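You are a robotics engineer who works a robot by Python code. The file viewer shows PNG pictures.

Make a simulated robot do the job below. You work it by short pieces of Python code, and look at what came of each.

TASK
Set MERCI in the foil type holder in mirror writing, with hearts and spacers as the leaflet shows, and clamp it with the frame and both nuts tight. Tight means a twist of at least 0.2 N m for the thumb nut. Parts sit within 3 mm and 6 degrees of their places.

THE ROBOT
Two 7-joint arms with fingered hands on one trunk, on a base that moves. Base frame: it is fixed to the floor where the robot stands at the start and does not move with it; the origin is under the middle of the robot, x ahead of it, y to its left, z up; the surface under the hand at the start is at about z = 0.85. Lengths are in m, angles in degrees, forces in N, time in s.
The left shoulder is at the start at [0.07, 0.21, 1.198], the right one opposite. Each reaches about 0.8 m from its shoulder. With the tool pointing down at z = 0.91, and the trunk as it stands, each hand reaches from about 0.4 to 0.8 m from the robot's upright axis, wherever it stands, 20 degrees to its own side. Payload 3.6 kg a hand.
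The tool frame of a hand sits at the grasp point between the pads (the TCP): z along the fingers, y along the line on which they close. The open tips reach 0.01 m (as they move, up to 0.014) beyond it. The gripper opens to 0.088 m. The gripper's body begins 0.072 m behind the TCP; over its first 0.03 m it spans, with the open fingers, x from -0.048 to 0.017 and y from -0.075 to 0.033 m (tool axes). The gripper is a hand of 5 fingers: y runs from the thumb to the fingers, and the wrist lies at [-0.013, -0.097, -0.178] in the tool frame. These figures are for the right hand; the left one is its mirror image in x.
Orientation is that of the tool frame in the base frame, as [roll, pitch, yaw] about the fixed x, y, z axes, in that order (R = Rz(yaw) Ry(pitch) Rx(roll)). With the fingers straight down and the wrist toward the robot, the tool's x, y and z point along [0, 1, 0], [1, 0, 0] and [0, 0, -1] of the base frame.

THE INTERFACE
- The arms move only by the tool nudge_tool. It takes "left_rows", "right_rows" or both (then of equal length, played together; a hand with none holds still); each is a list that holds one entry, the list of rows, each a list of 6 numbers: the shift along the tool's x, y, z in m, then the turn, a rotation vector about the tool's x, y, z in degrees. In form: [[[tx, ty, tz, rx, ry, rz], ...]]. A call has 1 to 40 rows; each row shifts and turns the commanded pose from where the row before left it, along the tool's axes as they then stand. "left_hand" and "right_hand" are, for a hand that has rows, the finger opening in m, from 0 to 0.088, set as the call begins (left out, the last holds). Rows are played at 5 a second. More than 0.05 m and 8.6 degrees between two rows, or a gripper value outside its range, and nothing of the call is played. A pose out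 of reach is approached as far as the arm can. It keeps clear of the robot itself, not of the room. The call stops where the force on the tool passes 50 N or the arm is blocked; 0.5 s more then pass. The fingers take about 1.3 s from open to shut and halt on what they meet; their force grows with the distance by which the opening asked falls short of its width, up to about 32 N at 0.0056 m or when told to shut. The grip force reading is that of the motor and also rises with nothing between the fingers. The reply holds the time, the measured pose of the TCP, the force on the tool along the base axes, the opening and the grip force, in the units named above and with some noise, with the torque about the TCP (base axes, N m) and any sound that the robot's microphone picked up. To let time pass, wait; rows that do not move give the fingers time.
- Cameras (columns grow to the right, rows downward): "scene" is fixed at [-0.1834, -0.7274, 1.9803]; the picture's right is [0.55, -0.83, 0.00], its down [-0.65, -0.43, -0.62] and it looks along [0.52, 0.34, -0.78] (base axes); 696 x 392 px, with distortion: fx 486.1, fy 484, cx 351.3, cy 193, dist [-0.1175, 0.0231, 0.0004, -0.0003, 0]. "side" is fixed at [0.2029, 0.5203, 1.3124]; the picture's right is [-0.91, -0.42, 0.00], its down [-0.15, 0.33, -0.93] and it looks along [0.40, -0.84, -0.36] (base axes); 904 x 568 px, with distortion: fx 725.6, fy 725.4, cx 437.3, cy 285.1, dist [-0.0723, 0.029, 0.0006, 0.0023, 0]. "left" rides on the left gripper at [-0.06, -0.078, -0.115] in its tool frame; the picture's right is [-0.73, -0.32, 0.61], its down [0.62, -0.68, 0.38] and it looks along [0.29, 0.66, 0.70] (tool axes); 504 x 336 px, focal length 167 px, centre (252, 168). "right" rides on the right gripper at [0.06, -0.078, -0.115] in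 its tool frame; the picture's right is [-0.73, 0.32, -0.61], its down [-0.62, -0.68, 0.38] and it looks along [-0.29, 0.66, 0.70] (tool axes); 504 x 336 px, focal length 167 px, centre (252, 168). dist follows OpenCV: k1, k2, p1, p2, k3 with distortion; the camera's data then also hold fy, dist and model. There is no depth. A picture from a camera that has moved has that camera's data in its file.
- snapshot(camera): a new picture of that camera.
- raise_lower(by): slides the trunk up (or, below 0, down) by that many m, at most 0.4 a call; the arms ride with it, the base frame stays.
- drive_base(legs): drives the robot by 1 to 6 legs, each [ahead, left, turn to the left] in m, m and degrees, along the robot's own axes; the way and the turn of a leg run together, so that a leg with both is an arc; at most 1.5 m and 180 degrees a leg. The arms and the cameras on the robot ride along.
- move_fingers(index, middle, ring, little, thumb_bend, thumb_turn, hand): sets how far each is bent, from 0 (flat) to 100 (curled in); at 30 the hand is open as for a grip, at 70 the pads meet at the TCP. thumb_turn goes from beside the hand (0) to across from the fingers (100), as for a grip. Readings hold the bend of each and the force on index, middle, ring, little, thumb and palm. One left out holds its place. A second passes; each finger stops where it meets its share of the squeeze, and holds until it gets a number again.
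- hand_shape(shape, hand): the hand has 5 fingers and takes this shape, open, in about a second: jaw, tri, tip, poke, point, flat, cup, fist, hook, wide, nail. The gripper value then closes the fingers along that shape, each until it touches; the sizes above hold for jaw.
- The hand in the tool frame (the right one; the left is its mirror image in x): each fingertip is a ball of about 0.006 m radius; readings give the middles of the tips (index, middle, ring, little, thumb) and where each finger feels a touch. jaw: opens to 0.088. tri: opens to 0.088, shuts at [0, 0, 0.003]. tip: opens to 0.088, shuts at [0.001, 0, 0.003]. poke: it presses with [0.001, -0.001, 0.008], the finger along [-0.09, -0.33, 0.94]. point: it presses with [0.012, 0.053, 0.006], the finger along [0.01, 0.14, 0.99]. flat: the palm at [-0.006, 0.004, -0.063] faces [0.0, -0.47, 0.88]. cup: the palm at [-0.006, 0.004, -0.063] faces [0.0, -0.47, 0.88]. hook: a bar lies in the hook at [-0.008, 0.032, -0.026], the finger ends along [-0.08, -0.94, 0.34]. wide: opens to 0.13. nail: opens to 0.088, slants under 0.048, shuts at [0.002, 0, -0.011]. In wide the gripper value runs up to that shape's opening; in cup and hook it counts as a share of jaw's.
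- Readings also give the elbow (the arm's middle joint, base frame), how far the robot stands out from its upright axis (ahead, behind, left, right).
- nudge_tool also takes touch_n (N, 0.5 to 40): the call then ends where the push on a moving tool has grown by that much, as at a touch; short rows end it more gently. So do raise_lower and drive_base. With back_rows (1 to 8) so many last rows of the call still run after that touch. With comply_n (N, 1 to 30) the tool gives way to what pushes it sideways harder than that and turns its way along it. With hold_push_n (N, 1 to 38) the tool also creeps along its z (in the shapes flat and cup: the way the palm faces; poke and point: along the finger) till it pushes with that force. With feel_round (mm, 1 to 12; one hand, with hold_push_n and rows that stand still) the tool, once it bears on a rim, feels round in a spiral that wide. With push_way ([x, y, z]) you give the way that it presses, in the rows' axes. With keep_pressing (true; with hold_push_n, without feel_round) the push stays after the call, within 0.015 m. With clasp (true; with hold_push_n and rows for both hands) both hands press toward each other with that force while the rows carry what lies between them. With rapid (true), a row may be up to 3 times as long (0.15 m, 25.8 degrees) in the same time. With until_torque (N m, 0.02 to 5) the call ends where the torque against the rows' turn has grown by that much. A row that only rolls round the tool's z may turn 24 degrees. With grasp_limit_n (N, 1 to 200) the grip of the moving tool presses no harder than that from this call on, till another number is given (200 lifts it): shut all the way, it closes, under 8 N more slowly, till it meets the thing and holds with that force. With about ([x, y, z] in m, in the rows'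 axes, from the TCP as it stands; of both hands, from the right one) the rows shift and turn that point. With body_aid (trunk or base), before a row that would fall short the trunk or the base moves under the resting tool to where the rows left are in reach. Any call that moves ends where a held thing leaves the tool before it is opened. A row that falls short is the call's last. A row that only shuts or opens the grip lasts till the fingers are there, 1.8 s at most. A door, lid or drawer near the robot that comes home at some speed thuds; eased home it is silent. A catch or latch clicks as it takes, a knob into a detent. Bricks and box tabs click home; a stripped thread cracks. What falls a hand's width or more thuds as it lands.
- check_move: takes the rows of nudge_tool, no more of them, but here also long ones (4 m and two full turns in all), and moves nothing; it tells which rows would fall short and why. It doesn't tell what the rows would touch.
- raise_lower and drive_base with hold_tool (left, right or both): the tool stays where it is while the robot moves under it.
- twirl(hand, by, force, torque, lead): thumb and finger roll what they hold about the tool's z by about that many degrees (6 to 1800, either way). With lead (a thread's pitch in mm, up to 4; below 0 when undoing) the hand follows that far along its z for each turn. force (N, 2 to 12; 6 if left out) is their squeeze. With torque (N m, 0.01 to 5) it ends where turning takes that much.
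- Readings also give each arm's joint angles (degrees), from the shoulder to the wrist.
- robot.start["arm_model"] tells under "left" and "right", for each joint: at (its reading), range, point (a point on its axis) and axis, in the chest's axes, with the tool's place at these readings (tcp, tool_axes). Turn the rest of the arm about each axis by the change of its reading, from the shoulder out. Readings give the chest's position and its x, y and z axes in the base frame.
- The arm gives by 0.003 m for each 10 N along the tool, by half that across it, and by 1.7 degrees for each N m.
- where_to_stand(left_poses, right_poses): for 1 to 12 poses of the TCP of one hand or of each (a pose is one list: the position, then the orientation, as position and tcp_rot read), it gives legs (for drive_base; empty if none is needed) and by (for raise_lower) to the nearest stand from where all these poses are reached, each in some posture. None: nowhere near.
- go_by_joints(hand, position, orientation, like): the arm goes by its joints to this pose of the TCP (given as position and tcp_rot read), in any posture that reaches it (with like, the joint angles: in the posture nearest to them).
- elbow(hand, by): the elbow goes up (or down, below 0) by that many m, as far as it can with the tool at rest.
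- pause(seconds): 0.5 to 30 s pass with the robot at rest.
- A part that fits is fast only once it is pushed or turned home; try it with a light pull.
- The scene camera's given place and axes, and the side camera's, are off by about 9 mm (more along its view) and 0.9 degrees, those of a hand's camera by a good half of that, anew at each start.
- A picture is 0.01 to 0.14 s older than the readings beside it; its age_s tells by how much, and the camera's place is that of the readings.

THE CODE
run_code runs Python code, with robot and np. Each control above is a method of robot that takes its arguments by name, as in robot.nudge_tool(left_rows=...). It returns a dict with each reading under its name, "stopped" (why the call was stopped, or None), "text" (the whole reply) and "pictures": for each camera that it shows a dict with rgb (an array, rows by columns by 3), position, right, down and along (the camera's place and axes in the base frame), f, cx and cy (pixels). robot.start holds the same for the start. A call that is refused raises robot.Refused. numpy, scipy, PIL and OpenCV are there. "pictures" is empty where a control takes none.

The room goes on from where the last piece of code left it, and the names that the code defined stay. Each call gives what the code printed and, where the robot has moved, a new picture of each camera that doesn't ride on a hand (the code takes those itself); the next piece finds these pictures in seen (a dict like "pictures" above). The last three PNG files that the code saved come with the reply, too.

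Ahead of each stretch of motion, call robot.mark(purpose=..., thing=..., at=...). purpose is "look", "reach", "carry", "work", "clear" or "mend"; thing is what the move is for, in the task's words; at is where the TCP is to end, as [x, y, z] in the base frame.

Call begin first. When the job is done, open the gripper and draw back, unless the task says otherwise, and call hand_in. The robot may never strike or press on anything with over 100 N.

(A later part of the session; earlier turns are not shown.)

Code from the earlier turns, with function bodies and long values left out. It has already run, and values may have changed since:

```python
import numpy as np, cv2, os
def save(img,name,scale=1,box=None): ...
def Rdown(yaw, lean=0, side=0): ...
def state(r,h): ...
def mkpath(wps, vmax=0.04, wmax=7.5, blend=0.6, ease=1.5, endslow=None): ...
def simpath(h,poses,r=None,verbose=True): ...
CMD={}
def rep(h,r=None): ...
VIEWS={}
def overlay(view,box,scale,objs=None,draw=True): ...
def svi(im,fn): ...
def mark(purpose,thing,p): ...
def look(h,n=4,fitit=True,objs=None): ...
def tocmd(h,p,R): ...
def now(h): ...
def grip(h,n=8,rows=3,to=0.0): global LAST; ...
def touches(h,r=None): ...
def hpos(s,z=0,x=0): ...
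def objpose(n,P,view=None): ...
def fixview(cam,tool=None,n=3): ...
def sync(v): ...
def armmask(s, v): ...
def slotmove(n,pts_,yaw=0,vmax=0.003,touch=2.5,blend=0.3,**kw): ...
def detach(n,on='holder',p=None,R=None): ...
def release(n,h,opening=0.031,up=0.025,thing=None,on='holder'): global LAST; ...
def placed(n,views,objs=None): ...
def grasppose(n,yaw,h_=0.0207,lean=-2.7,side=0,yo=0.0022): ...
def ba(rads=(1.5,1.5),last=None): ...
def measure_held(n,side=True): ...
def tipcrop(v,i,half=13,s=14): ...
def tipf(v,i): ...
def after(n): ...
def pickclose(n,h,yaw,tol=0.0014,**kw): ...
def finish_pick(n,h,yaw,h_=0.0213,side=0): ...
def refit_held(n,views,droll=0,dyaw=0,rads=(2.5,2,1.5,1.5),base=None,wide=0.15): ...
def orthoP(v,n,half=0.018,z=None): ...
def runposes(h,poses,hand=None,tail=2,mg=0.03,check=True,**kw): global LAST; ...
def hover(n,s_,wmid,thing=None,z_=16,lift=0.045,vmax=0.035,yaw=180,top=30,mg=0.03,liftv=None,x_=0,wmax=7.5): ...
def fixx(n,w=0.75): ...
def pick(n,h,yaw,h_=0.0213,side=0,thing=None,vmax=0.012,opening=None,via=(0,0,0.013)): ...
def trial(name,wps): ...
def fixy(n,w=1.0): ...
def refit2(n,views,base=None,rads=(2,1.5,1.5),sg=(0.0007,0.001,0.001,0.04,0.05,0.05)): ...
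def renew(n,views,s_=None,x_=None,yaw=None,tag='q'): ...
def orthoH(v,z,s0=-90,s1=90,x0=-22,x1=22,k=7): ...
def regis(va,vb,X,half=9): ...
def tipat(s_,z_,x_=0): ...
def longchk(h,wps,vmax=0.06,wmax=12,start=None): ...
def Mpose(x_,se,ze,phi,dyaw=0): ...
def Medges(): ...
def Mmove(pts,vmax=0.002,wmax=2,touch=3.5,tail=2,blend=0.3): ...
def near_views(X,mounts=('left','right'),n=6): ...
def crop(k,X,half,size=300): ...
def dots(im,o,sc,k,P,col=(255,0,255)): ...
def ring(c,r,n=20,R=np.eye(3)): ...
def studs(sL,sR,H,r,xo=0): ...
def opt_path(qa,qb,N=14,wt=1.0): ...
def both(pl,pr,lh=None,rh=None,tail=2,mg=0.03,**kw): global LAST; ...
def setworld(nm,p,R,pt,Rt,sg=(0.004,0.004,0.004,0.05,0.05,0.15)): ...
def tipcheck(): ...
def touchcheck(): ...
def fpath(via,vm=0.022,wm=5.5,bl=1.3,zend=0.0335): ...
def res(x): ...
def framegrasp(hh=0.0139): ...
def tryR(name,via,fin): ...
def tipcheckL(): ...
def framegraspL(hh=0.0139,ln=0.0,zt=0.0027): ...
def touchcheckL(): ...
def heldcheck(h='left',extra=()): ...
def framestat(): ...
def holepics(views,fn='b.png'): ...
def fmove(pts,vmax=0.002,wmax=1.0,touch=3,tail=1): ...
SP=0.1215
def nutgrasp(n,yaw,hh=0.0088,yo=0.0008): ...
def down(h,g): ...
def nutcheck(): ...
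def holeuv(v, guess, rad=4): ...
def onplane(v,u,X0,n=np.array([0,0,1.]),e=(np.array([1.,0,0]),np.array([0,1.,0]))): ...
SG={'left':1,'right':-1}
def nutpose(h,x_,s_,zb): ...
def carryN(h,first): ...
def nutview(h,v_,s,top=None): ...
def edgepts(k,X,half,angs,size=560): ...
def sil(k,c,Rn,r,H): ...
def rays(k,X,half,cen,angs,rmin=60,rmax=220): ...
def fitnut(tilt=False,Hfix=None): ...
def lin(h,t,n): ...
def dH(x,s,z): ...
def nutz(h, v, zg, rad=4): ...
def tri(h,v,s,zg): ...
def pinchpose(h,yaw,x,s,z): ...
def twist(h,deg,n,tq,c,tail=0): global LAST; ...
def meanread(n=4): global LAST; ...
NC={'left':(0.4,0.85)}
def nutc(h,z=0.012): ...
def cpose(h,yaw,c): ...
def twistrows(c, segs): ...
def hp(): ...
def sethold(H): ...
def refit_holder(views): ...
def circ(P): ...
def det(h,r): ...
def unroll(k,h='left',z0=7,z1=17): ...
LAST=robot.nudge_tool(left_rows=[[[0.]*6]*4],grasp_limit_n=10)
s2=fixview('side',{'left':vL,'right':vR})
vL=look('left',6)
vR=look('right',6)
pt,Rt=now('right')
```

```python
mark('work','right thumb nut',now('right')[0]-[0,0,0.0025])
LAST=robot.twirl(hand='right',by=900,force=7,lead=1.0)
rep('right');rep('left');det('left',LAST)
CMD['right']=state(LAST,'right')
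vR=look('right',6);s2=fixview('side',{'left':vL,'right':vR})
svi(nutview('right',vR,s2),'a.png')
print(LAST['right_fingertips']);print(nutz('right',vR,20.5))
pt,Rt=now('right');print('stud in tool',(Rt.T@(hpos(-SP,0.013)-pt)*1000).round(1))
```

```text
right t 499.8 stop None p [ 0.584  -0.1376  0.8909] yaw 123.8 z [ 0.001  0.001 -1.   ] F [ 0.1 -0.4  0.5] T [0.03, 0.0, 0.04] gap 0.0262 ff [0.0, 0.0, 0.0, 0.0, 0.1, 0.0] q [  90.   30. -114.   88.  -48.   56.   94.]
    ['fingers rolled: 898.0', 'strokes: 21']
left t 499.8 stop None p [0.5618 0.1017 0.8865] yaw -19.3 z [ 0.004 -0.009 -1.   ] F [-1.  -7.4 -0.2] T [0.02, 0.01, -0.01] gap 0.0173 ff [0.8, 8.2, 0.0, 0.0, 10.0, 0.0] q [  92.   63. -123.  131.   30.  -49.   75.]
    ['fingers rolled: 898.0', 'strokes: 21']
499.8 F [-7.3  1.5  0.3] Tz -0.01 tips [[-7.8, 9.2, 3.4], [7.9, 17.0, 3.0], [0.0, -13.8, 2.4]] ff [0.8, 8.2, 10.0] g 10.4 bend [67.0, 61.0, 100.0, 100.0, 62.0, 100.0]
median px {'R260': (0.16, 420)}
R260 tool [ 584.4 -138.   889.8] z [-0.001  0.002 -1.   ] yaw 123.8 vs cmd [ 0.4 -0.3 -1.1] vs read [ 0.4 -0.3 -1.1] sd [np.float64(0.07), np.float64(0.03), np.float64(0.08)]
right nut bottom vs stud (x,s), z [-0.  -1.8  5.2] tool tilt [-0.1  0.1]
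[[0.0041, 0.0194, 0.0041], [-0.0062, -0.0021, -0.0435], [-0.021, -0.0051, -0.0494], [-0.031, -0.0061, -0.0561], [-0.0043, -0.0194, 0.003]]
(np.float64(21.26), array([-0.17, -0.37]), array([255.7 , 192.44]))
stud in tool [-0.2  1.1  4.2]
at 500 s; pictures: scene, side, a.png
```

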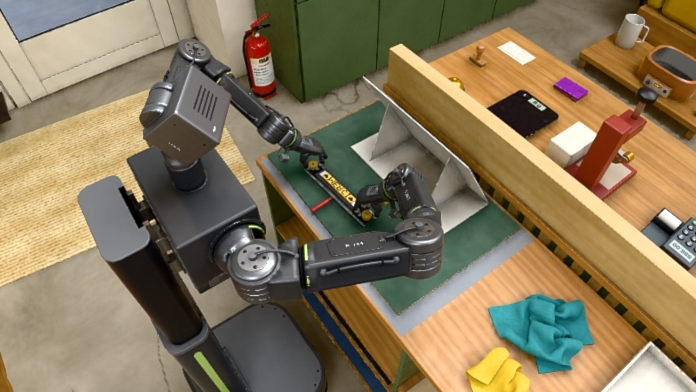

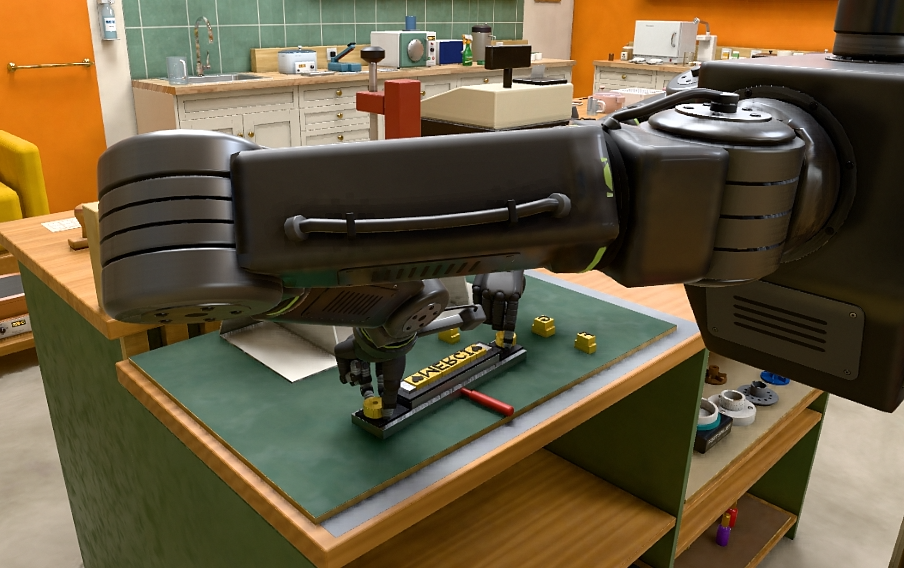

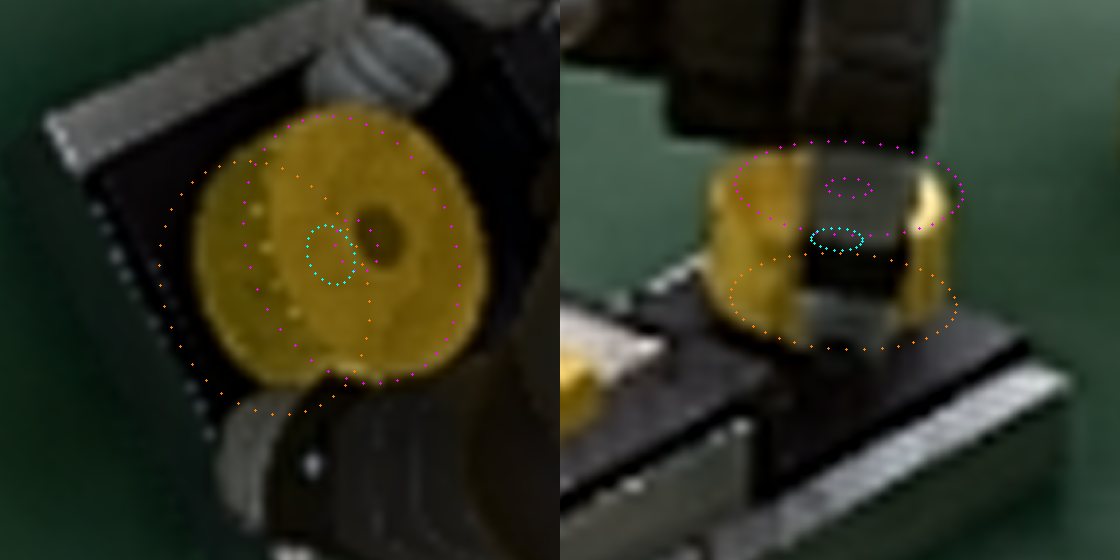

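```python
CMD['left']=state(LAST,'left')
def update():
    global vL,vR,s2
    vL=look('left',5);vR=look('right',5);s2=fixview('side',{'left':vL,'right':vR},5)
    refit_holder([vL,vR,s2]);refit_holder([vL,vR,s2]);vL=look('left',5);vR=look('right',5)
    for h in ('left','right'):
        pt,Rt=now(h);print(h,'stud in tool',(Rt.T@(hpos(SG[h]*SP,0.012)-pt)*1000).round(1))
update()
print(nutz('right',vR,20.5))
def ringview(h,zt):
    ims=[]
    for k,hf in (((vL if h=='left' else vR),34),(s2,22)):
        im,o,sc=crop(k,hpos(SG[h]*SP,0.012),hf,560)
        dots(im,o,sc,k,ring(hpos(SG[h]*SP,zt/1000),0.0135,40));dots(im,o,sc,k,ring(hpos(SG[h]*SP,zt/1000),0.0026,10));dots(im,o,sc,k,ring(hpos(SG[h]*SP,zt/1000-0.012),0.0135,40),(255,128,0));ims.append(im)
    return np.hstack(ims)
svi(ringview('right',20.0),'a.png')
```

```text
median px {'L262': (0.22, 549)}
L262 tool [561.3  99.3 887.2] z [ 0.006 -0.008 -1.   ] yaw -19.0 vs cmd [-0.5 -2.4  0.7] vs read [-0.5 -2.4  0.7] sd [np.float64(0.13), np.float64(0.16), np.float64(0.14)]
median px {'R263': (0.16, 422)}
R263 tool [ 584.4 -138.   889.8] z [-0.001  0.002 -1.   ] yaw 123.8 vs cmd [ 0.4 -0.3 -1.1] vs read [ 0.4 -0.3 -1.1] sd [np.float64(0.07), np.float64(0.03), np.float64(0.08)]
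holder [574.40676081 -14.67517106] 4.586478627619274
holder [574.40694518 -14.67312079] 4.586077478325837
median px {'L265': (0.18, 541)}
L265 tool [561.9 100.2 887. ] z [ 0.006 -0.008 -1.   ] yaw -19.1 vs cmd [ 0.1 -1.5  0.5] vs read [ 0.1 -1.5  0.5] sd [np.float64(0.1), np.float64(0.14), np.float64(0.11)]
median px {'R266': (0.16, 416)}
R266 tool [ 584.4 -138.   889.8] z [-0.001  0.002 -1.   ] yaw 123.8 vs cmd [ 0.4 -0.3 -1.1] vs read [ 0.4 -0.3 -1.1] sd [np.float64(0.07), np.float64(0.03), np.float64(0.08)]
left stud in tool [6.8 0.6 2.4]
right stud in tool [-1.   2.   5.2]
(np.float64(20.04), array([-0.15, -0.33]), array([255.7 , 192.44]))
at 500 s; pictures: a.png
```

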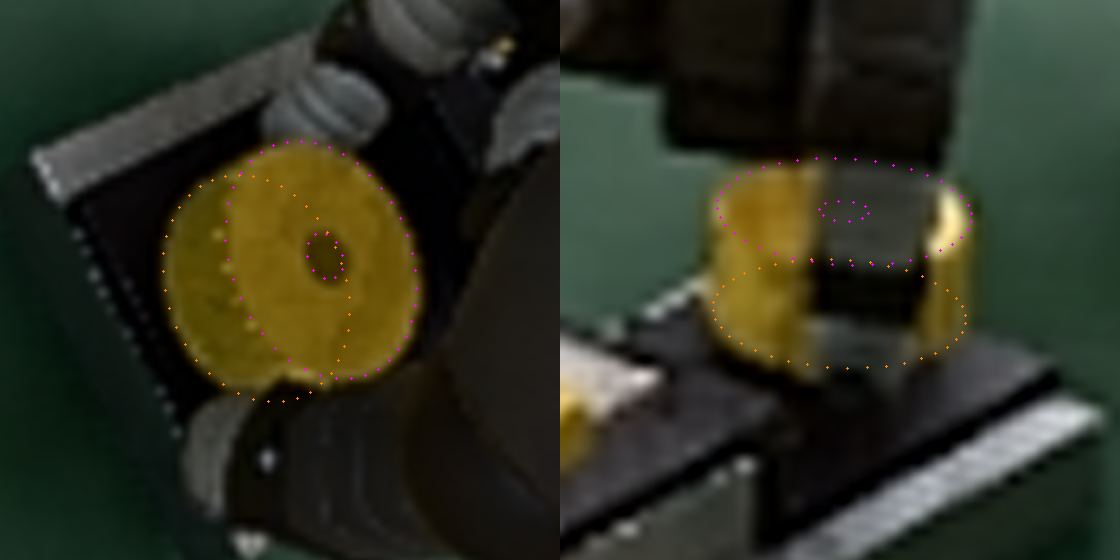

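```python
mark('work','right thumb nut',now('right')[0]-[0,0,0.002])
LAST=robot.twirl(hand='right',by=800,force=10,lead=1.0)
rep('right');rep('left');det('left',LAST)
for h in ('left','right'): CMD[h]=state(LAST,h)
update()
print(LAST['right_fingertips']);print(nutz('right',vR,18.5))
svi(ringview('right',18.3),'a.png')
```

```text
right t 560.7 stop it turns too hard, or the strokes slip, at about 0.28 N m p [ 0.578  -0.1362  0.8833] yaw 118.8 z [-0.014  0.018 -1.   ] F [0.  0.  2.3] T [0.12, -0.02, 0.0] gap 0.0339 ff [2.6, 0.0, 0.0, 0.0, 0.0, 0.0] q [  89.   32. -114.   90.  -49.   52.   97.]
    ['fingers rolled: 474.0', 'strokes: 14', 'stopped: it turns too hard, or the strokes slip, at about 0.28 N m']
left t 560.7 stop it turns too hard, or the strokes slip, at about 0.28 N m p [0.5617 0.1015 0.8871] yaw -19.0 z [ 0.004 -0.005 -1.   ] F [ 0.6 -4.3  0.4] T [0.0, 0.0, 0.03] gap 0.0174 ff [1.7, 6.7, 0.0, 0.0, 7.6, 0.0] q [  92.   62. -123.  130.   29.  -49.   76.]
    ['fingers rolled: 474.0', 'strokes: 14', 'stopped: it turns too hard, or the strokes slip, at about 0.28 N m']
560.7 F [-3.9  1.9 -0.4] Tz 0.03 tips [[-7.2, 7.9, 2.7], [7.9, 15.8, 3.4], [0.0, -13.8, 2.4]] ff [1.7, 6.7, 7.6] g 9.5 bend [70.0, 61.0, 100.0, 100.0, 61.0, 100.0]
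median px {'L267': (0.53, 519)}
L267 tool [559.8  98.4 888. ] z [ 0.009 -0.001 -1.   ] yaw -19.5 vs cmd [-1.9 -3.2  0.9] vs read [-1.9 -3.2  0.9] sd [np.float64(0.16), np.float64(0.14), np.float64(0.15)]
median px {'R268': (0.23, 471)}
R268 tool [ 577.7 -138.2  884.8] z [-0.016  0.019 -1.   ] yaw 118.9 vs cmd [-0.3 -2.   1.5] vs read [-0.3 -2.   1.5] sd [np.float64(0.07), np.float64(0.04), np.float64(0.09)]
holder [577.68642254 -12.53988737] 5.938741009863041
holder [577.69008515 -12.54242105] 5.94188009889507
median px {'L270': (0.19, 539)}
L270 tool [562.2 100.3 886.9] z [ 0.006 -0.007 -1.   ] yaw -19.0 vs cmd [ 0.5 -1.3 -0.2] vs read [ 0.5 -1.3 -0.2] sd [np.float64(0.11), np.float64(0.14), np.float64(0.13)]
median px {'R271': (0.23, 476)}
R271 tool [ 577.7 -138.2  884.8] z [-0.016  0.018 -1.   ] yaw 118.9 vs cmd [-0.3 -2.   1.5] vs read [-0.3 -2.   1.5] sd [np.float64(0.07), np.float64(0.04), np.float64(0.09)]
left stud in tool [8.6 0.2 2.3]
right stud in tool [-13.3  -1.8   0.1]
[[-0.0001, 0.0238, 0.0028], [-0.0076, -0.0021, -0.0402], [-0.0206, -0.0064, -0.0467], [-0.0288, -0.0068, -0.0518], [0.0, -0.0215, 0.0017]]
(np.float64(18.58), array([0.01, 0.03]), array([266.66, 202.05]))
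at 561 s; pictures: scene, side, a.png
```

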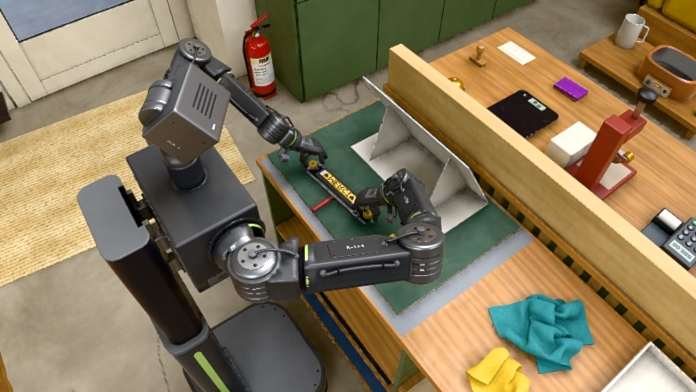

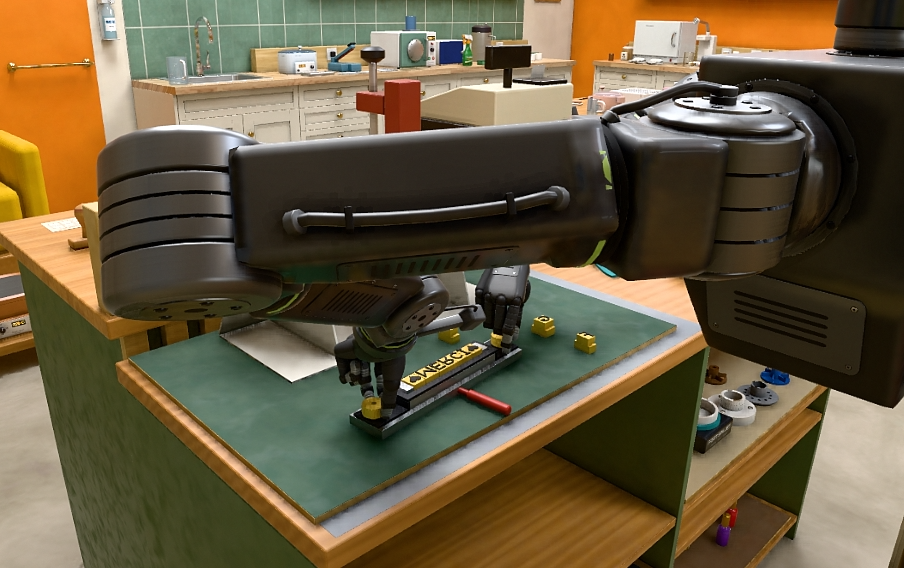

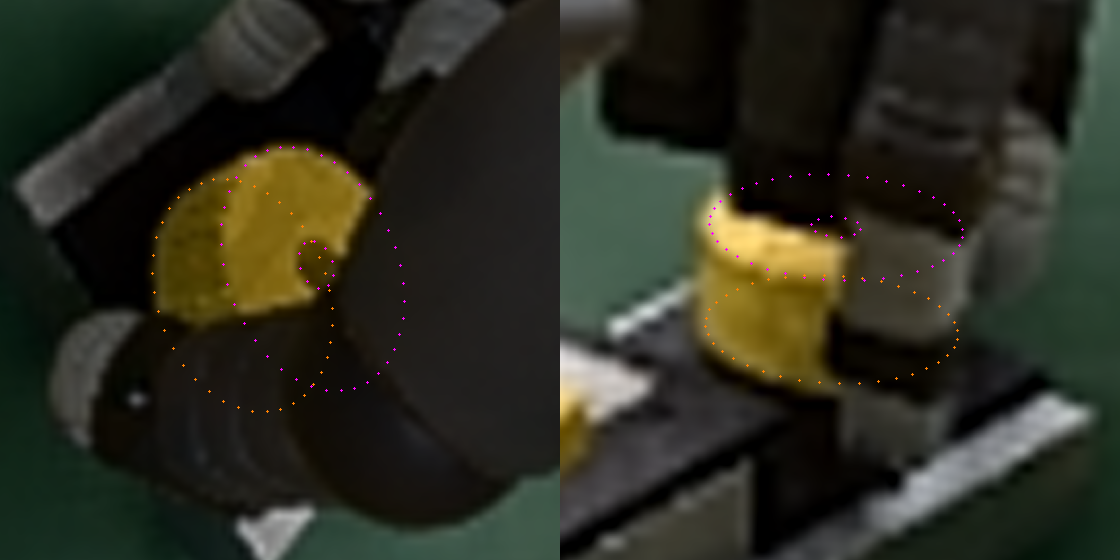

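```python
NC['right']=(0.0,0.0)
for yw in (120,130,140,150,160,170):
    print(yw,end=' ');simpath('right',lin('right',tocmd('right',*cpose('right',yw,[0,0,3.4])),8))
svi(overlay(s2,(310,290,610,450),4),'a.png');save(VIEWS[vL]['cam']['rgb'],'b.png',2.4)
```

```text
120 min clear 0.064 at 7 of 8 max err 0.0002 q end [  88.   29. -114.   86.  -48.   54.   96.]
130 min clear 0.054 at 7 of 8 max err 0.0003 q end [  87.   26. -112.   81.  -48.   62.   87.]
140 min clear 0.045 at 7 of 8 max err 0.0002 q end [  87.   23. -112.   77.  -48.   69.   79.]
150 min clear 0.038 at 7 of 8 max err 0.0004 q end [  86.   20. -111.   73.  -49.   76.   71.]
160 min clear 0.033 at 7 of 8 max err 0.0005 q end [  87.   16. -113.   70.  -49.   81.   63.]
170 min clear 0.031 at 7 of 8 max err 0.0002 q end [  93.   10. -125.   67.  -40.   81.   50.]
at 561 s; pictures: a.png, b.png
```

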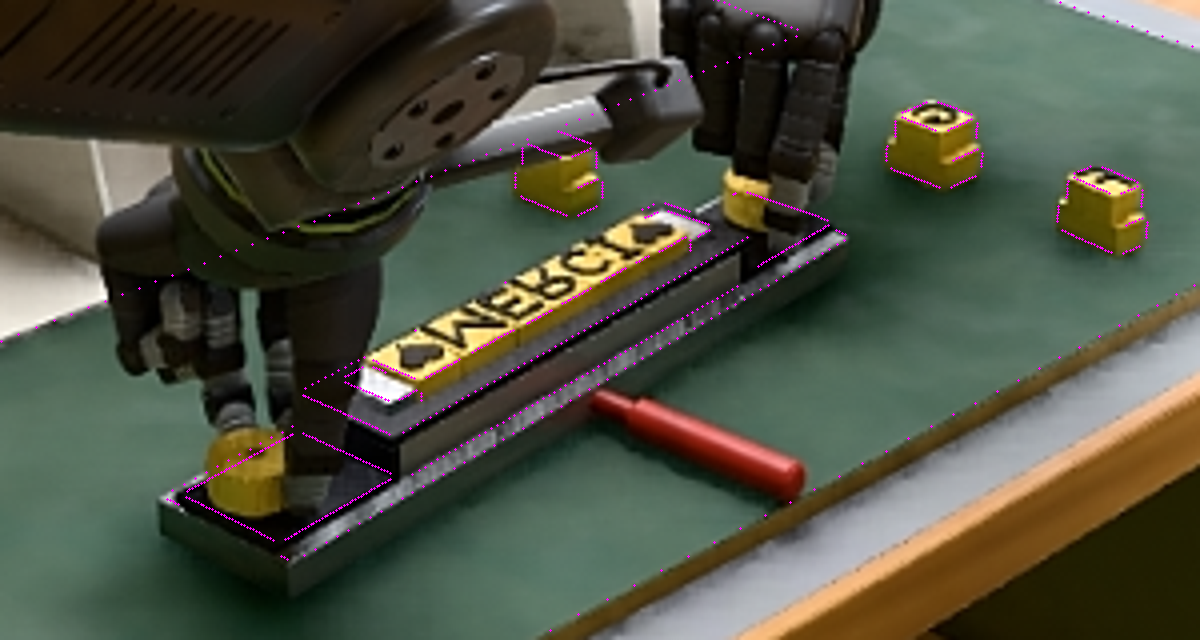

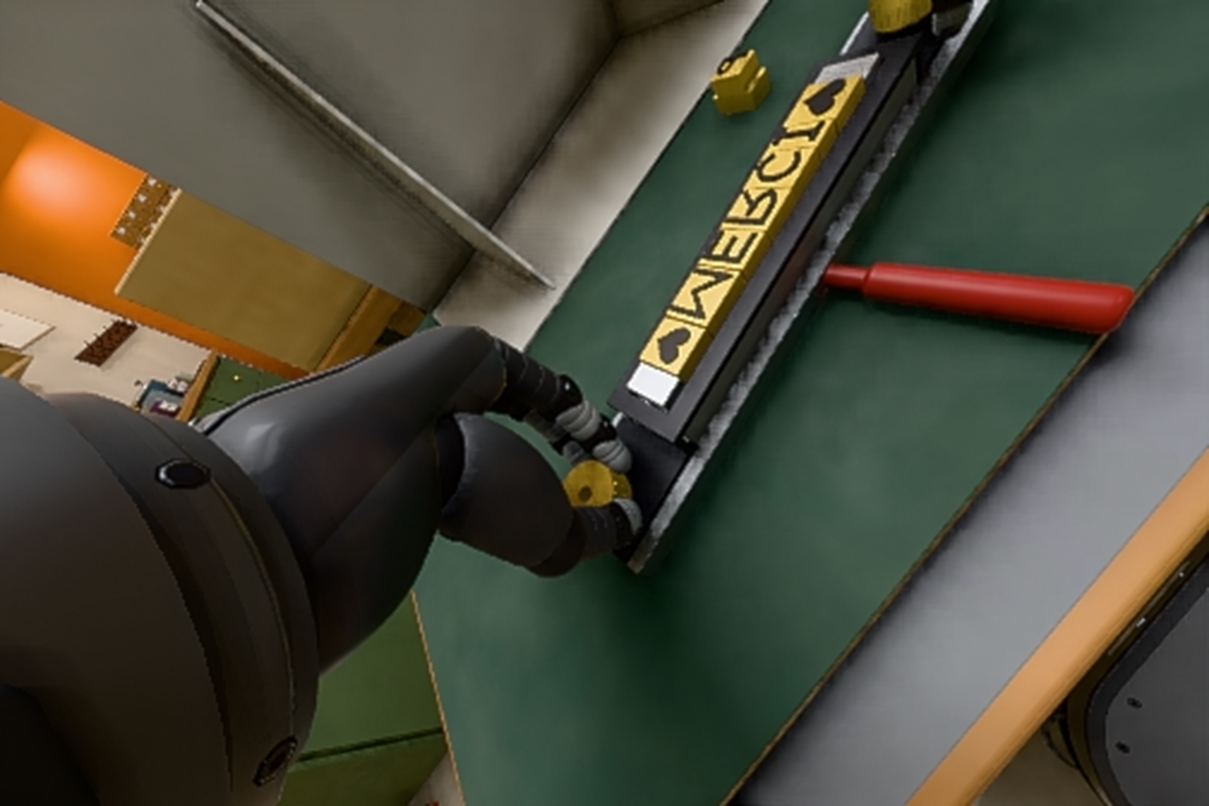

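```python
p0,R0=now('right')
up=cpose('right',150,[0.3,0,3.4]);up=(up[0]+[0,0,0.024],up[1])
mark('reach','right thumb nut',up[0])
w1=tocmd('right',p0+[0,0,0.022],Rdown(124));w2=tocmd('right',*up)
P=mkpath([CMD['right'],w1,w2],0.02,7.5,0.4)
print([((p-CMD['right'][0])*1000).round(1).tolist() for p,R in P])
r=runposes('right',P,tail=0)
if r is not None and r['stopped'] is None:
    LAST=robot.hand_shape(shape='tri',hand='right');rep('right');print(LAST['right_fingertips'],LAST['right_bend']);det('left',LAST)
    update();save(VIEWS[vR]['cam']['rgb'],'a.png',2.2)
    print(nutz('right',vR,18.4))
```

```text
[[0.0, 0.0, 10.4], [1.4, 0.6, 21.6], [4.6, 1.8, 23.8], [7.9, 3.2, 25.2], [11.1, 4.5, 26.5], [12.7, 5.1, 27.1]]
min clear 0.026 at 5 of 6 max err 0.0004 q end [  89.   21. -111.   75.  -48.   77.   73.]
NOT RUN every row is in reach
right fingertips at the last pose, as now bent (base frame): [[0.489, -0.316, 0.908], [0.511, -0.332, 0.952], [0.524, -0.326, 0.959], [0.532, -0.321, 0.964], [0.518, -0.352, 0.91]] [0.07  0.059 0.048 0.038 0.029 0.026]
at 561 s; pictures: scene, side
```

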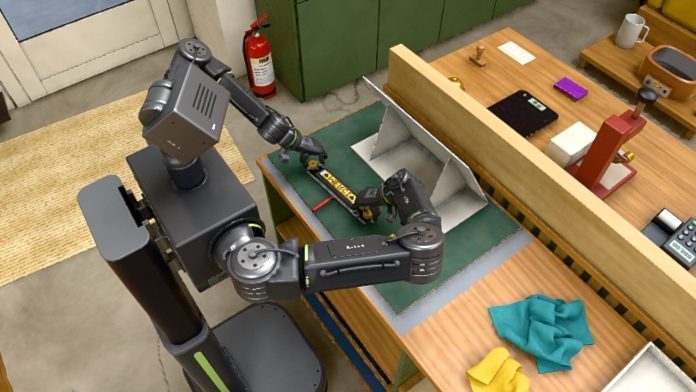

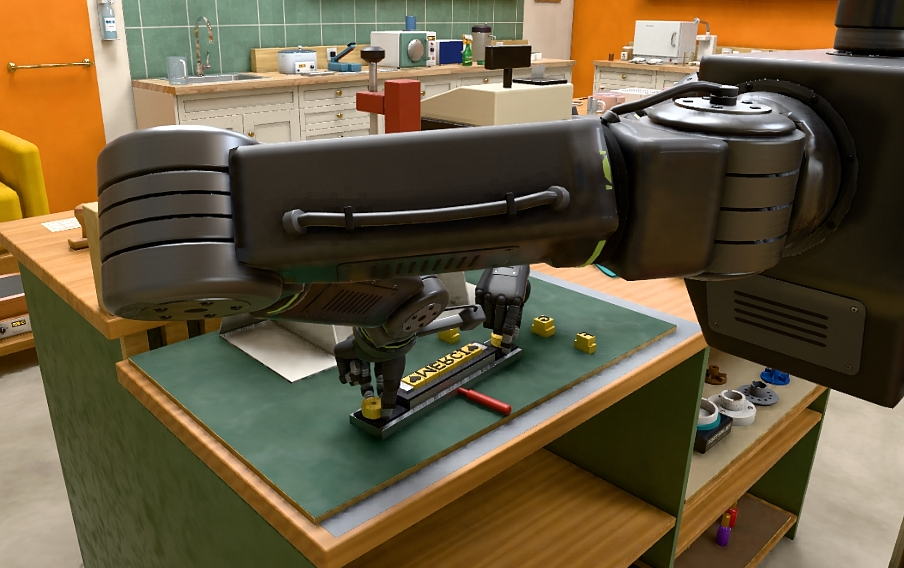

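```python
up=cpose('right',142,[0.3,0,3.4]);up=(up[0]+[0,0,0.023],up[1])
mark('reach','right thumb nut',up[0])
w1=tocmd('right',p0+[0,0,0.022],Rdown(124));w2=tocmd('right',*up)
P=mkpath([CMD['right'],w1,w2],0.02,7.5,0.4)
print([((p-CMD['right'][0])*1000).round(1).tolist() for p,R in P])
r=runposes('right',P,tail=0)
if r is not None and r['stopped'] is None:
    LAST=robot.hand_shape(shape='tri',hand='right');rep('right');print(LAST['right_fingertips'],LAST['right_bend']);det('left',LAST)
    update();save(VIEWS[vR]['cam']['rgb'],'a.png',2.2)
    print(nutz('right',vR,18.4))
```

```text
[[0.1, 0.0, 9.9], [1.7, 0.7, 21.4], [6.1, 2.4, 24.0], [10.6, 4.2, 25.4], [12.8, 5.1, 26.1]]
min clear 0.032 at 4 of 5 max err 0.0004 q end [  89.   23. -111.   78.  -47.   72.   79.]
right t 562.2 stop None p [ 0.5896 -0.1311  0.9119] yaw 141.8 z [-0.002  0.004 -1.   ] F [-0.5  0.   0.5] T [0.01, 0.0, -0.03] gap 0.0323 ff [0.0, 0.1, 0.2, 0.0, 0.0, 0.1] q [  90.   24. -111.   80.  -47.   71.   80.]
    ["right joints allow a turn about the tool's z of: [70.0, -40.0]"]
right t 563.1 stop None p [ 0.5897 -0.1311  0.912 ] yaw 141.8 z [-0.     0.002 -1.   ] F [ 0.4 -0.3 -0.2] T [0.05, 0.02, -0.03] gap 0.0843 ff [0.1, 0.1, 0.0, 0.0, 0.0, 0.0] q [  90.   24. -111.   80.  -48.   71.   80.]
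[[0.0071, 0.0489, 0.0017], [-0.0081, 0.046, 0.0044], [-0.0206, -0.0064, -0.0467], [-0.0288, -0.0068, -0.0518], [0.0, -0.0498, 0.001]] [32.0, 34.0, 95.0, 96.0, 33.0, 98.0]
563.1 F [-3.9  2.1  0.6] Tz 0.07 tips [[-7.2, 7.9, 2.7], [7.9, 15.8, 3.4], [0.0, -13.8, 2.4]] ff [1.6, 6.8, 7.8] g 10.1 bend [70.0, 61.0, 100.0, 100.0, 61.0, 100.0]
median px {'L272': (0.18, 559)}
L272 tool [562.2 100.3 886.9] z [ 0.006 -0.008 -1.   ] yaw -19.0 vs cmd [ 0.5 -1.3 -0.2] vs read [ 0.5 -1.3 -0.2] sd [np.float64(0.12), np.float64(0.14), np.float64(0.14)]
median px {'R273': (0.21, 330)}
R273 tool [ 589.7 -133.2  911. ] z [-0.004  0.003 -1.   ] yaw 141.9 vs cmd [-1.  -2.   1.5] vs read [-0.  -2.1 -1. ] sd [np.float64(0.08), np.float64(0.06), np.float64(0.11)]
holder [577.7652257 -12.9358892] 5.941231486493174
holder [577.76462393 -12.93493975] 5.941642426082227
median px {'L275': (0.17, 560)}
L275 tool [562.2  99.9 886.9] z [ 0.006 -0.007 -1.   ] yaw -19.0 vs cmd [ 0.5 -1.6 -0.2] vs read [ 0.5 -1.6 -0.2] sd [np.float64(0.12), np.float64(0.14), np.float64(0.14)]
median px {'R276': (0.2, 331)}
R276 tool [ 589.7 -133.2  910.9] z [-0.004  0.003 -1.   ] yaw 141.9 vs cmd [-1.  -2.   1.5] vs read [-0.  -2.1 -1.1] sd [np.float64(0.09), np.float64(0.06), np.float64(0.11)]
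left stud in tool [8.5 0.2 2.3]
right stud in tool [ 0.1 -1.  26.4]
(np.float64(18.69), array([-0.12, -0.28]), array([239.76, 200.43]))
at 563 s; pictures: scene, side, a.png
```

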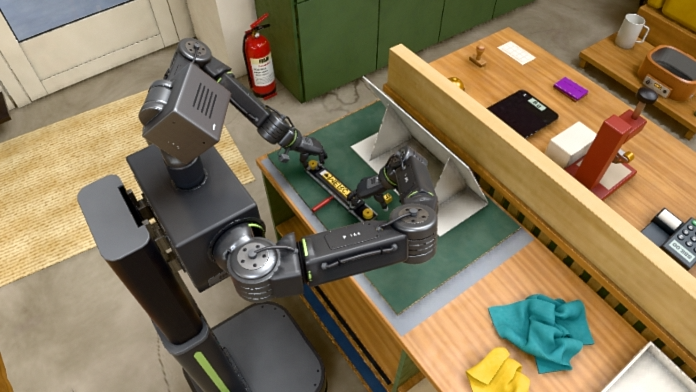

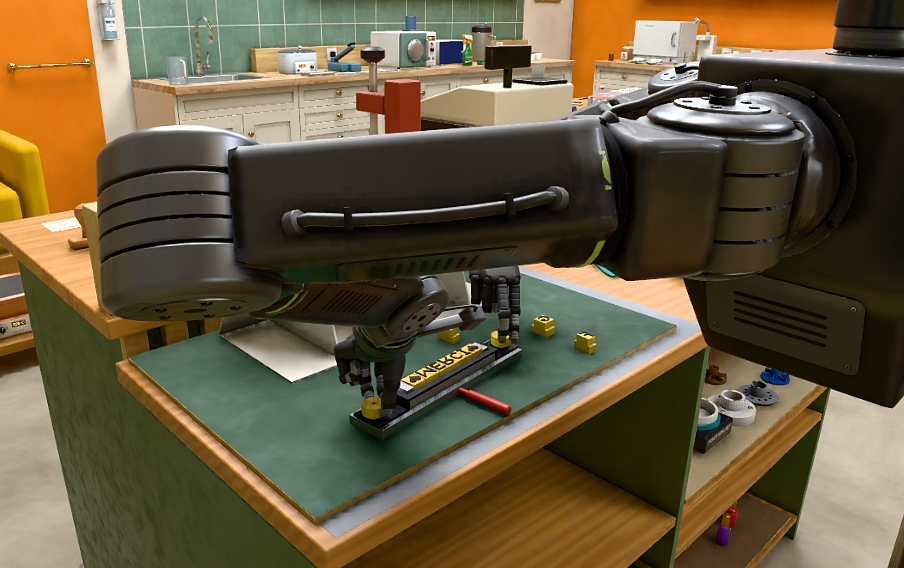

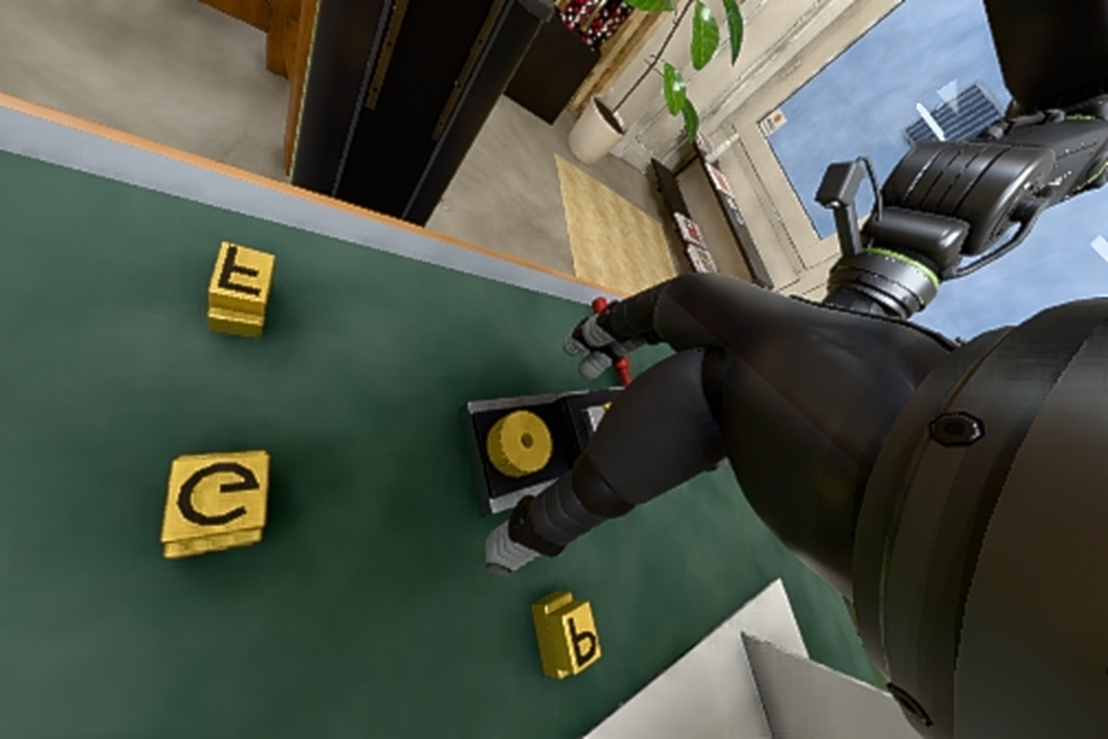

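```python
tg=cpose('right',142,[0.3,0,3.4]);mark('reach','right thumb nut',tg[0])
t=tocmd('right',*tg);p0,R0=CMD['right']
P=[(p0+(t[0]-p0)*f,t[1]) for f in (0.05,0.15,0.3,0.5,0.7,0.88,1.0)]
r=runposes('right',P,hand=0.034,tail=2,touch_n=6)
vR=look('right',6);s2=fixview('side',{'left':vL,'right':vR})
pt,Rt=now('right');print('nut in tool',(Rt.T@(nutc('right')-pt)*1000).round(1),LAST['right_fingertips'],nutz('right',vR,18.4))
svi(ringview('right',18.4),'a.png')
```

```text
min clear 0.033 at 0 of 7 max err 0.0001 q end [  87.   22. -111.   76.  -48.   71.   77.]
right t 565.0 stop None p [ 0.5924 -0.1321  0.8888] yaw 141.7 z [ 0.005 -0.002 -1.   ] F [-0.7 -0.7 -0.3] T [0.01, 0.01, 0.01] gap 0.0333 ff [0.0, 0.3, 0.1, 0.0, 0.1, 0.1] q [  87.   23. -111.   78.  -49.   70.   78.]
    ["right joints allow a turn about the tool's z of: [70.0, -50.0]"]
median px {'R277': (0.2, 435)}
R277 tool [ 592.6 -133.3  887.9] z [ 0.001 -0.002 -1.   ] yaw 141.9 vs cmd [ 1.  -1.8  1.5] vs read [ 0.2 -1.2 -0.9] sd [np.float64(0.07), np.float64(0.05), np.float64(0.08)]
nut in tool [1.8 1.5 3.4] [[0.0076, 0.022, 0.0026], [-0.0079, 0.0226, 0.0034], [-0.0213, -0.0057, -0.046], [-0.031, -0.007, -0.0521], [-0.0004, -0.0229, 0.0019]] (np.float64(18.68), array([-0.16, -0.34]), array([253.71, 190.98]))
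at 565 s; pictures: scene, side, a.png
```

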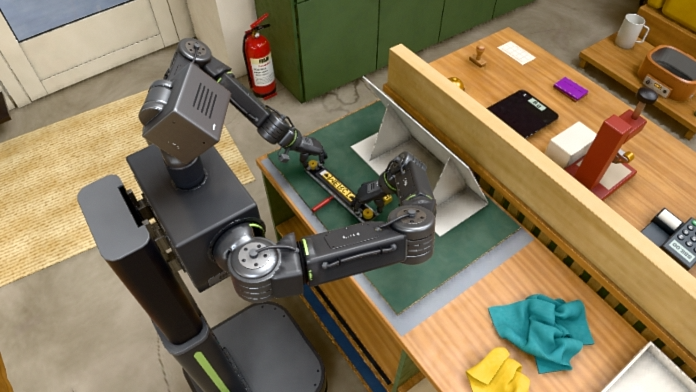

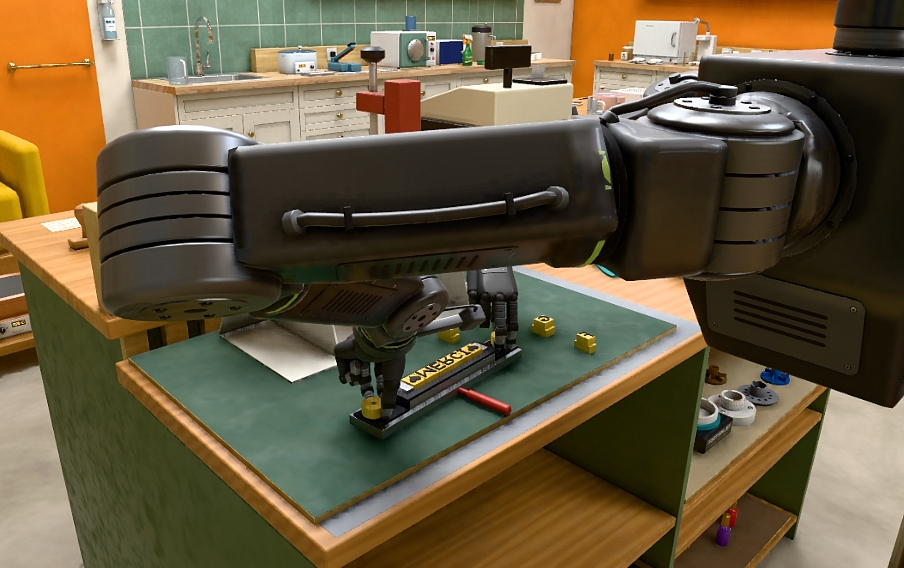

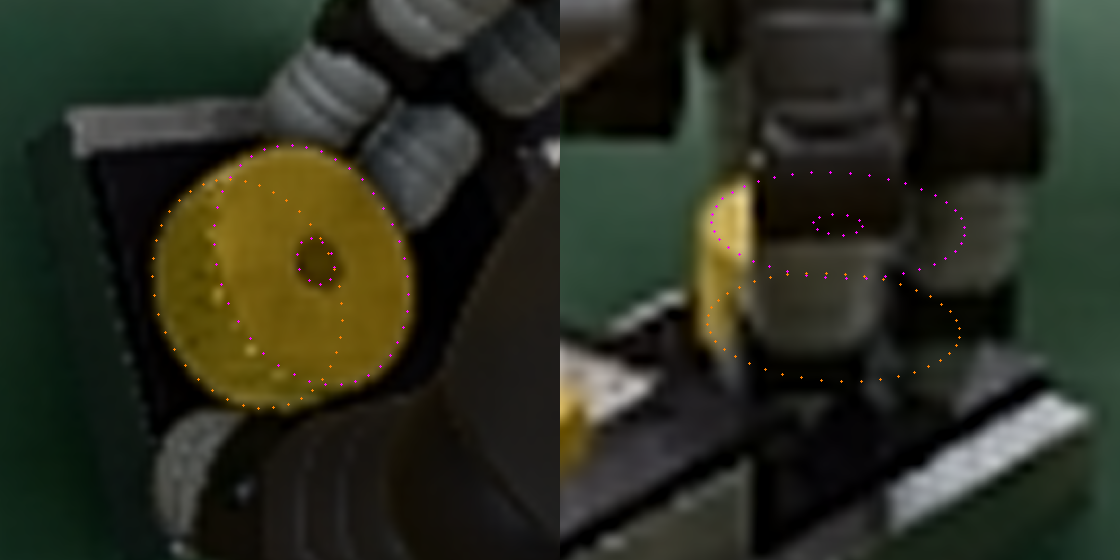

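```python
mark('work','right thumb nut',now('right')[0])
grip('right',n=24,rows=10);det('right',LAST);det('left',LAST)
LAST=robot.pause(seconds=0.5);det('right',LAST)
print(circ(np.array(LAST['right_fingertips'])[[0,1,4]]))
CMD['right']=state(LAST,'right');vR=look('right',6);print(nutz('right',vR,18.4))
pt,Rt=now('right');print('nut in tool',(Rt.T@(nutc('right')-pt)*1000).round(1))
```

```text
right t 568.0 stop None p [ 0.5923 -0.1319  0.8887] yaw 141.7 z [ 0.004 -0.003 -1.   ] F [-0.5  1.1  0.5] T [0.02, 0.01, 0.0] gap 0.0173 ff [8.7, 6.6, 0.1, 0.0, 15.1, 0.0] q [  87.   23. -111.   78.  -49.   70.   78.]
    ["right joints allow a turn about the tool's z of: [70.0, -50.0]"]
   tips [0.008, 0.0159, 0.0021] [0.0008, -0.0162, 0.0016] grip 16.7 mean [0.24, 0.47, 0.09]
568.0 F [-0.5  1.1 -0.5] Tz 0.0 tips [[8.0, 15.9, 2.1], [-7.7, 14.1, 3.2], [0.8, -16.2, 1.6]] ff [8.7, 6.6, 15.1] g 16.7 bend [60.0, 63.0, 100.0, 100.0, 62.0, 100.0]
568.0 F [-3.8  1.7  0.4] Tz -0.01 tips [[-6.9, 6.8, 2.2], [9.1, 17.0, 2.9], [0.0, -13.8, 2.4]] ff [1.3, 7.0, 7.1] g 10.1 bend [70.0, 61.0, 100.0, 100.0, 63.0, 100.0]
568.5 F [-1.   0.6  0.5] Tz -0.01 tips [[8.0, 15.9, 2.1], [-7.7, 14.1, 3.2], [0.8, -16.2, 1.6]] ff [8.7, 6.5, 15.1] g 16.2 bend [60.0, 63.0, 100.0, 100.0, 62.0, 100.0]
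(array([1.8206116 , 0.42855441]), np.float64(16.65984602988279))
median px {'R279': (0.21, 440)}
R279 tool [ 592.5 -133.1  887.8] z [ 0.    -0.003 -1.   ] yaw 141.9 vs cmd [ 0.2 -1.2 -0.9] vs read [ 0.2 -1.2 -0.9] sd [np.float64(0.07), np.float64(0.05), np.float64(0.08)]
(np.float64(18.67), array([-0.15, -0.33]), array([253.68, 191.  ]))
nut in tool [1.9 1.3 3.2]
at 569 s; pictures: scene, side
```

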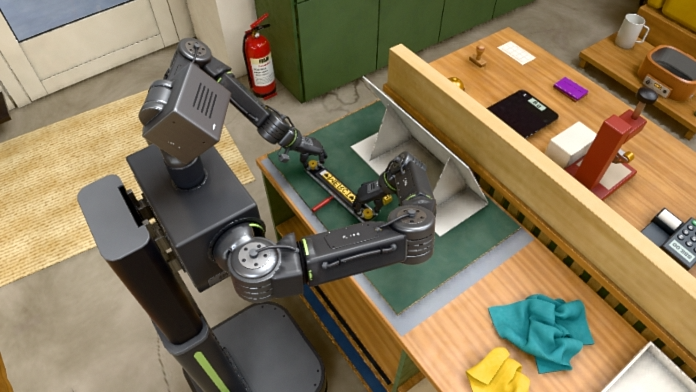

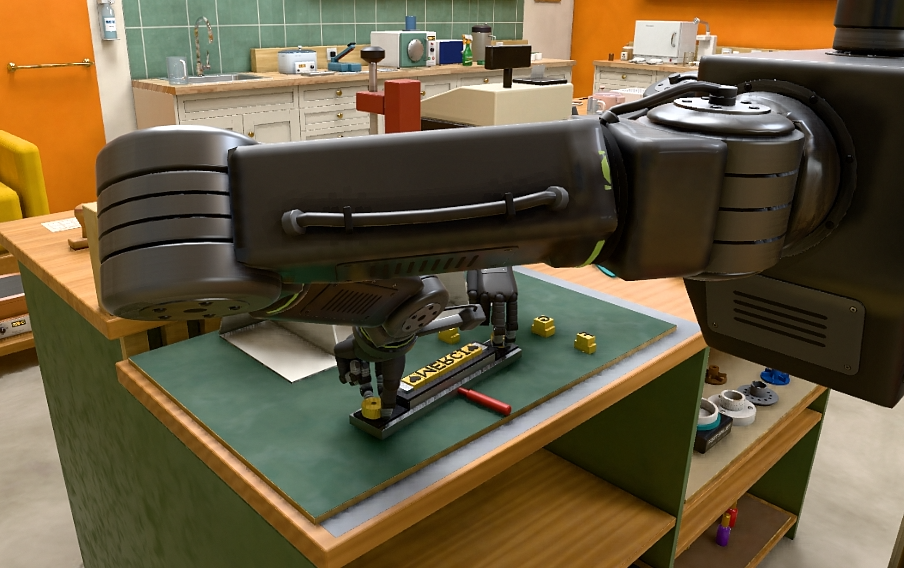

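```python
LAST=robot.nudge_tool(right_rows=[twistrows([1.4,1.0,3.2],[(16,8,-1.0)])],until_torque=0.27);rep('right');CMD['right']=state(LAST,'right');det('right',LAST)
for i in range(2):
    LAST=robot.pause(seconds=0.5);det('right',LAST)
det('left',LAST);print(circ(np.array(LAST['right_fingertips'])[[0,1,4]]))
vR=look('right',6);print(nutz('right',vR,18.4))
pt,Rt=now('right');print('nut in tool',(Rt.T@(nutc('right')-pt)*1000).round(1))
```

```text
right t 570.6 stop None p [ 0.5906 -0.1332  0.8873] yaw 126.5 z [ 0.001 -0.004 -1.   ] F [0.5 0.7 0.3] T [0.03, -0.01, 0.22] gap 0.0161 ff [12.2, 11.2, 0.1, 0.1, 23.5, 0.0] q [  88.   28. -112.   84.  -49.   59.   91.]
    ["right joints allow a turn about the tool's z of: [50.0, -70.0]"]
570.6 F [-0.8  0.3 -0.3] Tz 0.22 tips [[6.5, 15.0, 3.1], [-7.5, 13.8, 3.1], [-4.7, -15.1, 1.9]] ff [12.2, 11.2, 23.5] g 24.0 bend [63.0, 63.0, 100.0, 100.0, 61.0, 100.0]
571.1 F [-2.7 -0.8 -0.1] Tz 0.23 tips [[6.3, 15.5, 2.7], [-7.6, 13.9, 3.2], [-3.0, -15.2, 2.2]] ff [12.9, 10.4, 25.1] g 24.1 bend [62.0, 63.0, 100.0, 100.0, 61.0, 100.0]
571.6 F [-2.6 -2.1  0. ] Tz 0.22 tips [[6.3, 15.5, 2.7], [-7.6, 13.9, 3.2], [-3.0, -15.2, 2.2]] ff [12.8, 10.3, 25.2] g 24.4 bend [62.0, 63.0, 100.0, 100.0, 61.0, 100.0]
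571.6 F [-4.9  2.1 -0.8] Tz -0.03 tips [[-6.9, 6.8, 2.2], [9.1, 17.0, 2.9], [0.0, -13.8, 2.4]] ff [1.4, 6.9, 7.0] g 10.2 bend [70.0, 61.0, 100.0, 100.0, 63.0, 100.0]
(array([1.00223261, 0.34622921]), np.float64(16.053133915084015))
median px {'R280': (0.18, 460)}
R280 tool [ 591.  -134.   887.8] z [-0.003 -0.003 -1.   ] yaw 126.7 vs cmd [ 0.5 -0.8  0.5] vs read [ 0.2 -0.7  0.4] sd [np.float64(0.07), np.float64(0.04), np.float64(0.08)]
(np.float64(18.73), array([-0.09, -0.19]), array([254.56, 192.4 ]))
nut in tool [0.4 0.6 3.2]
at 572 s; pictures: scene, side
```

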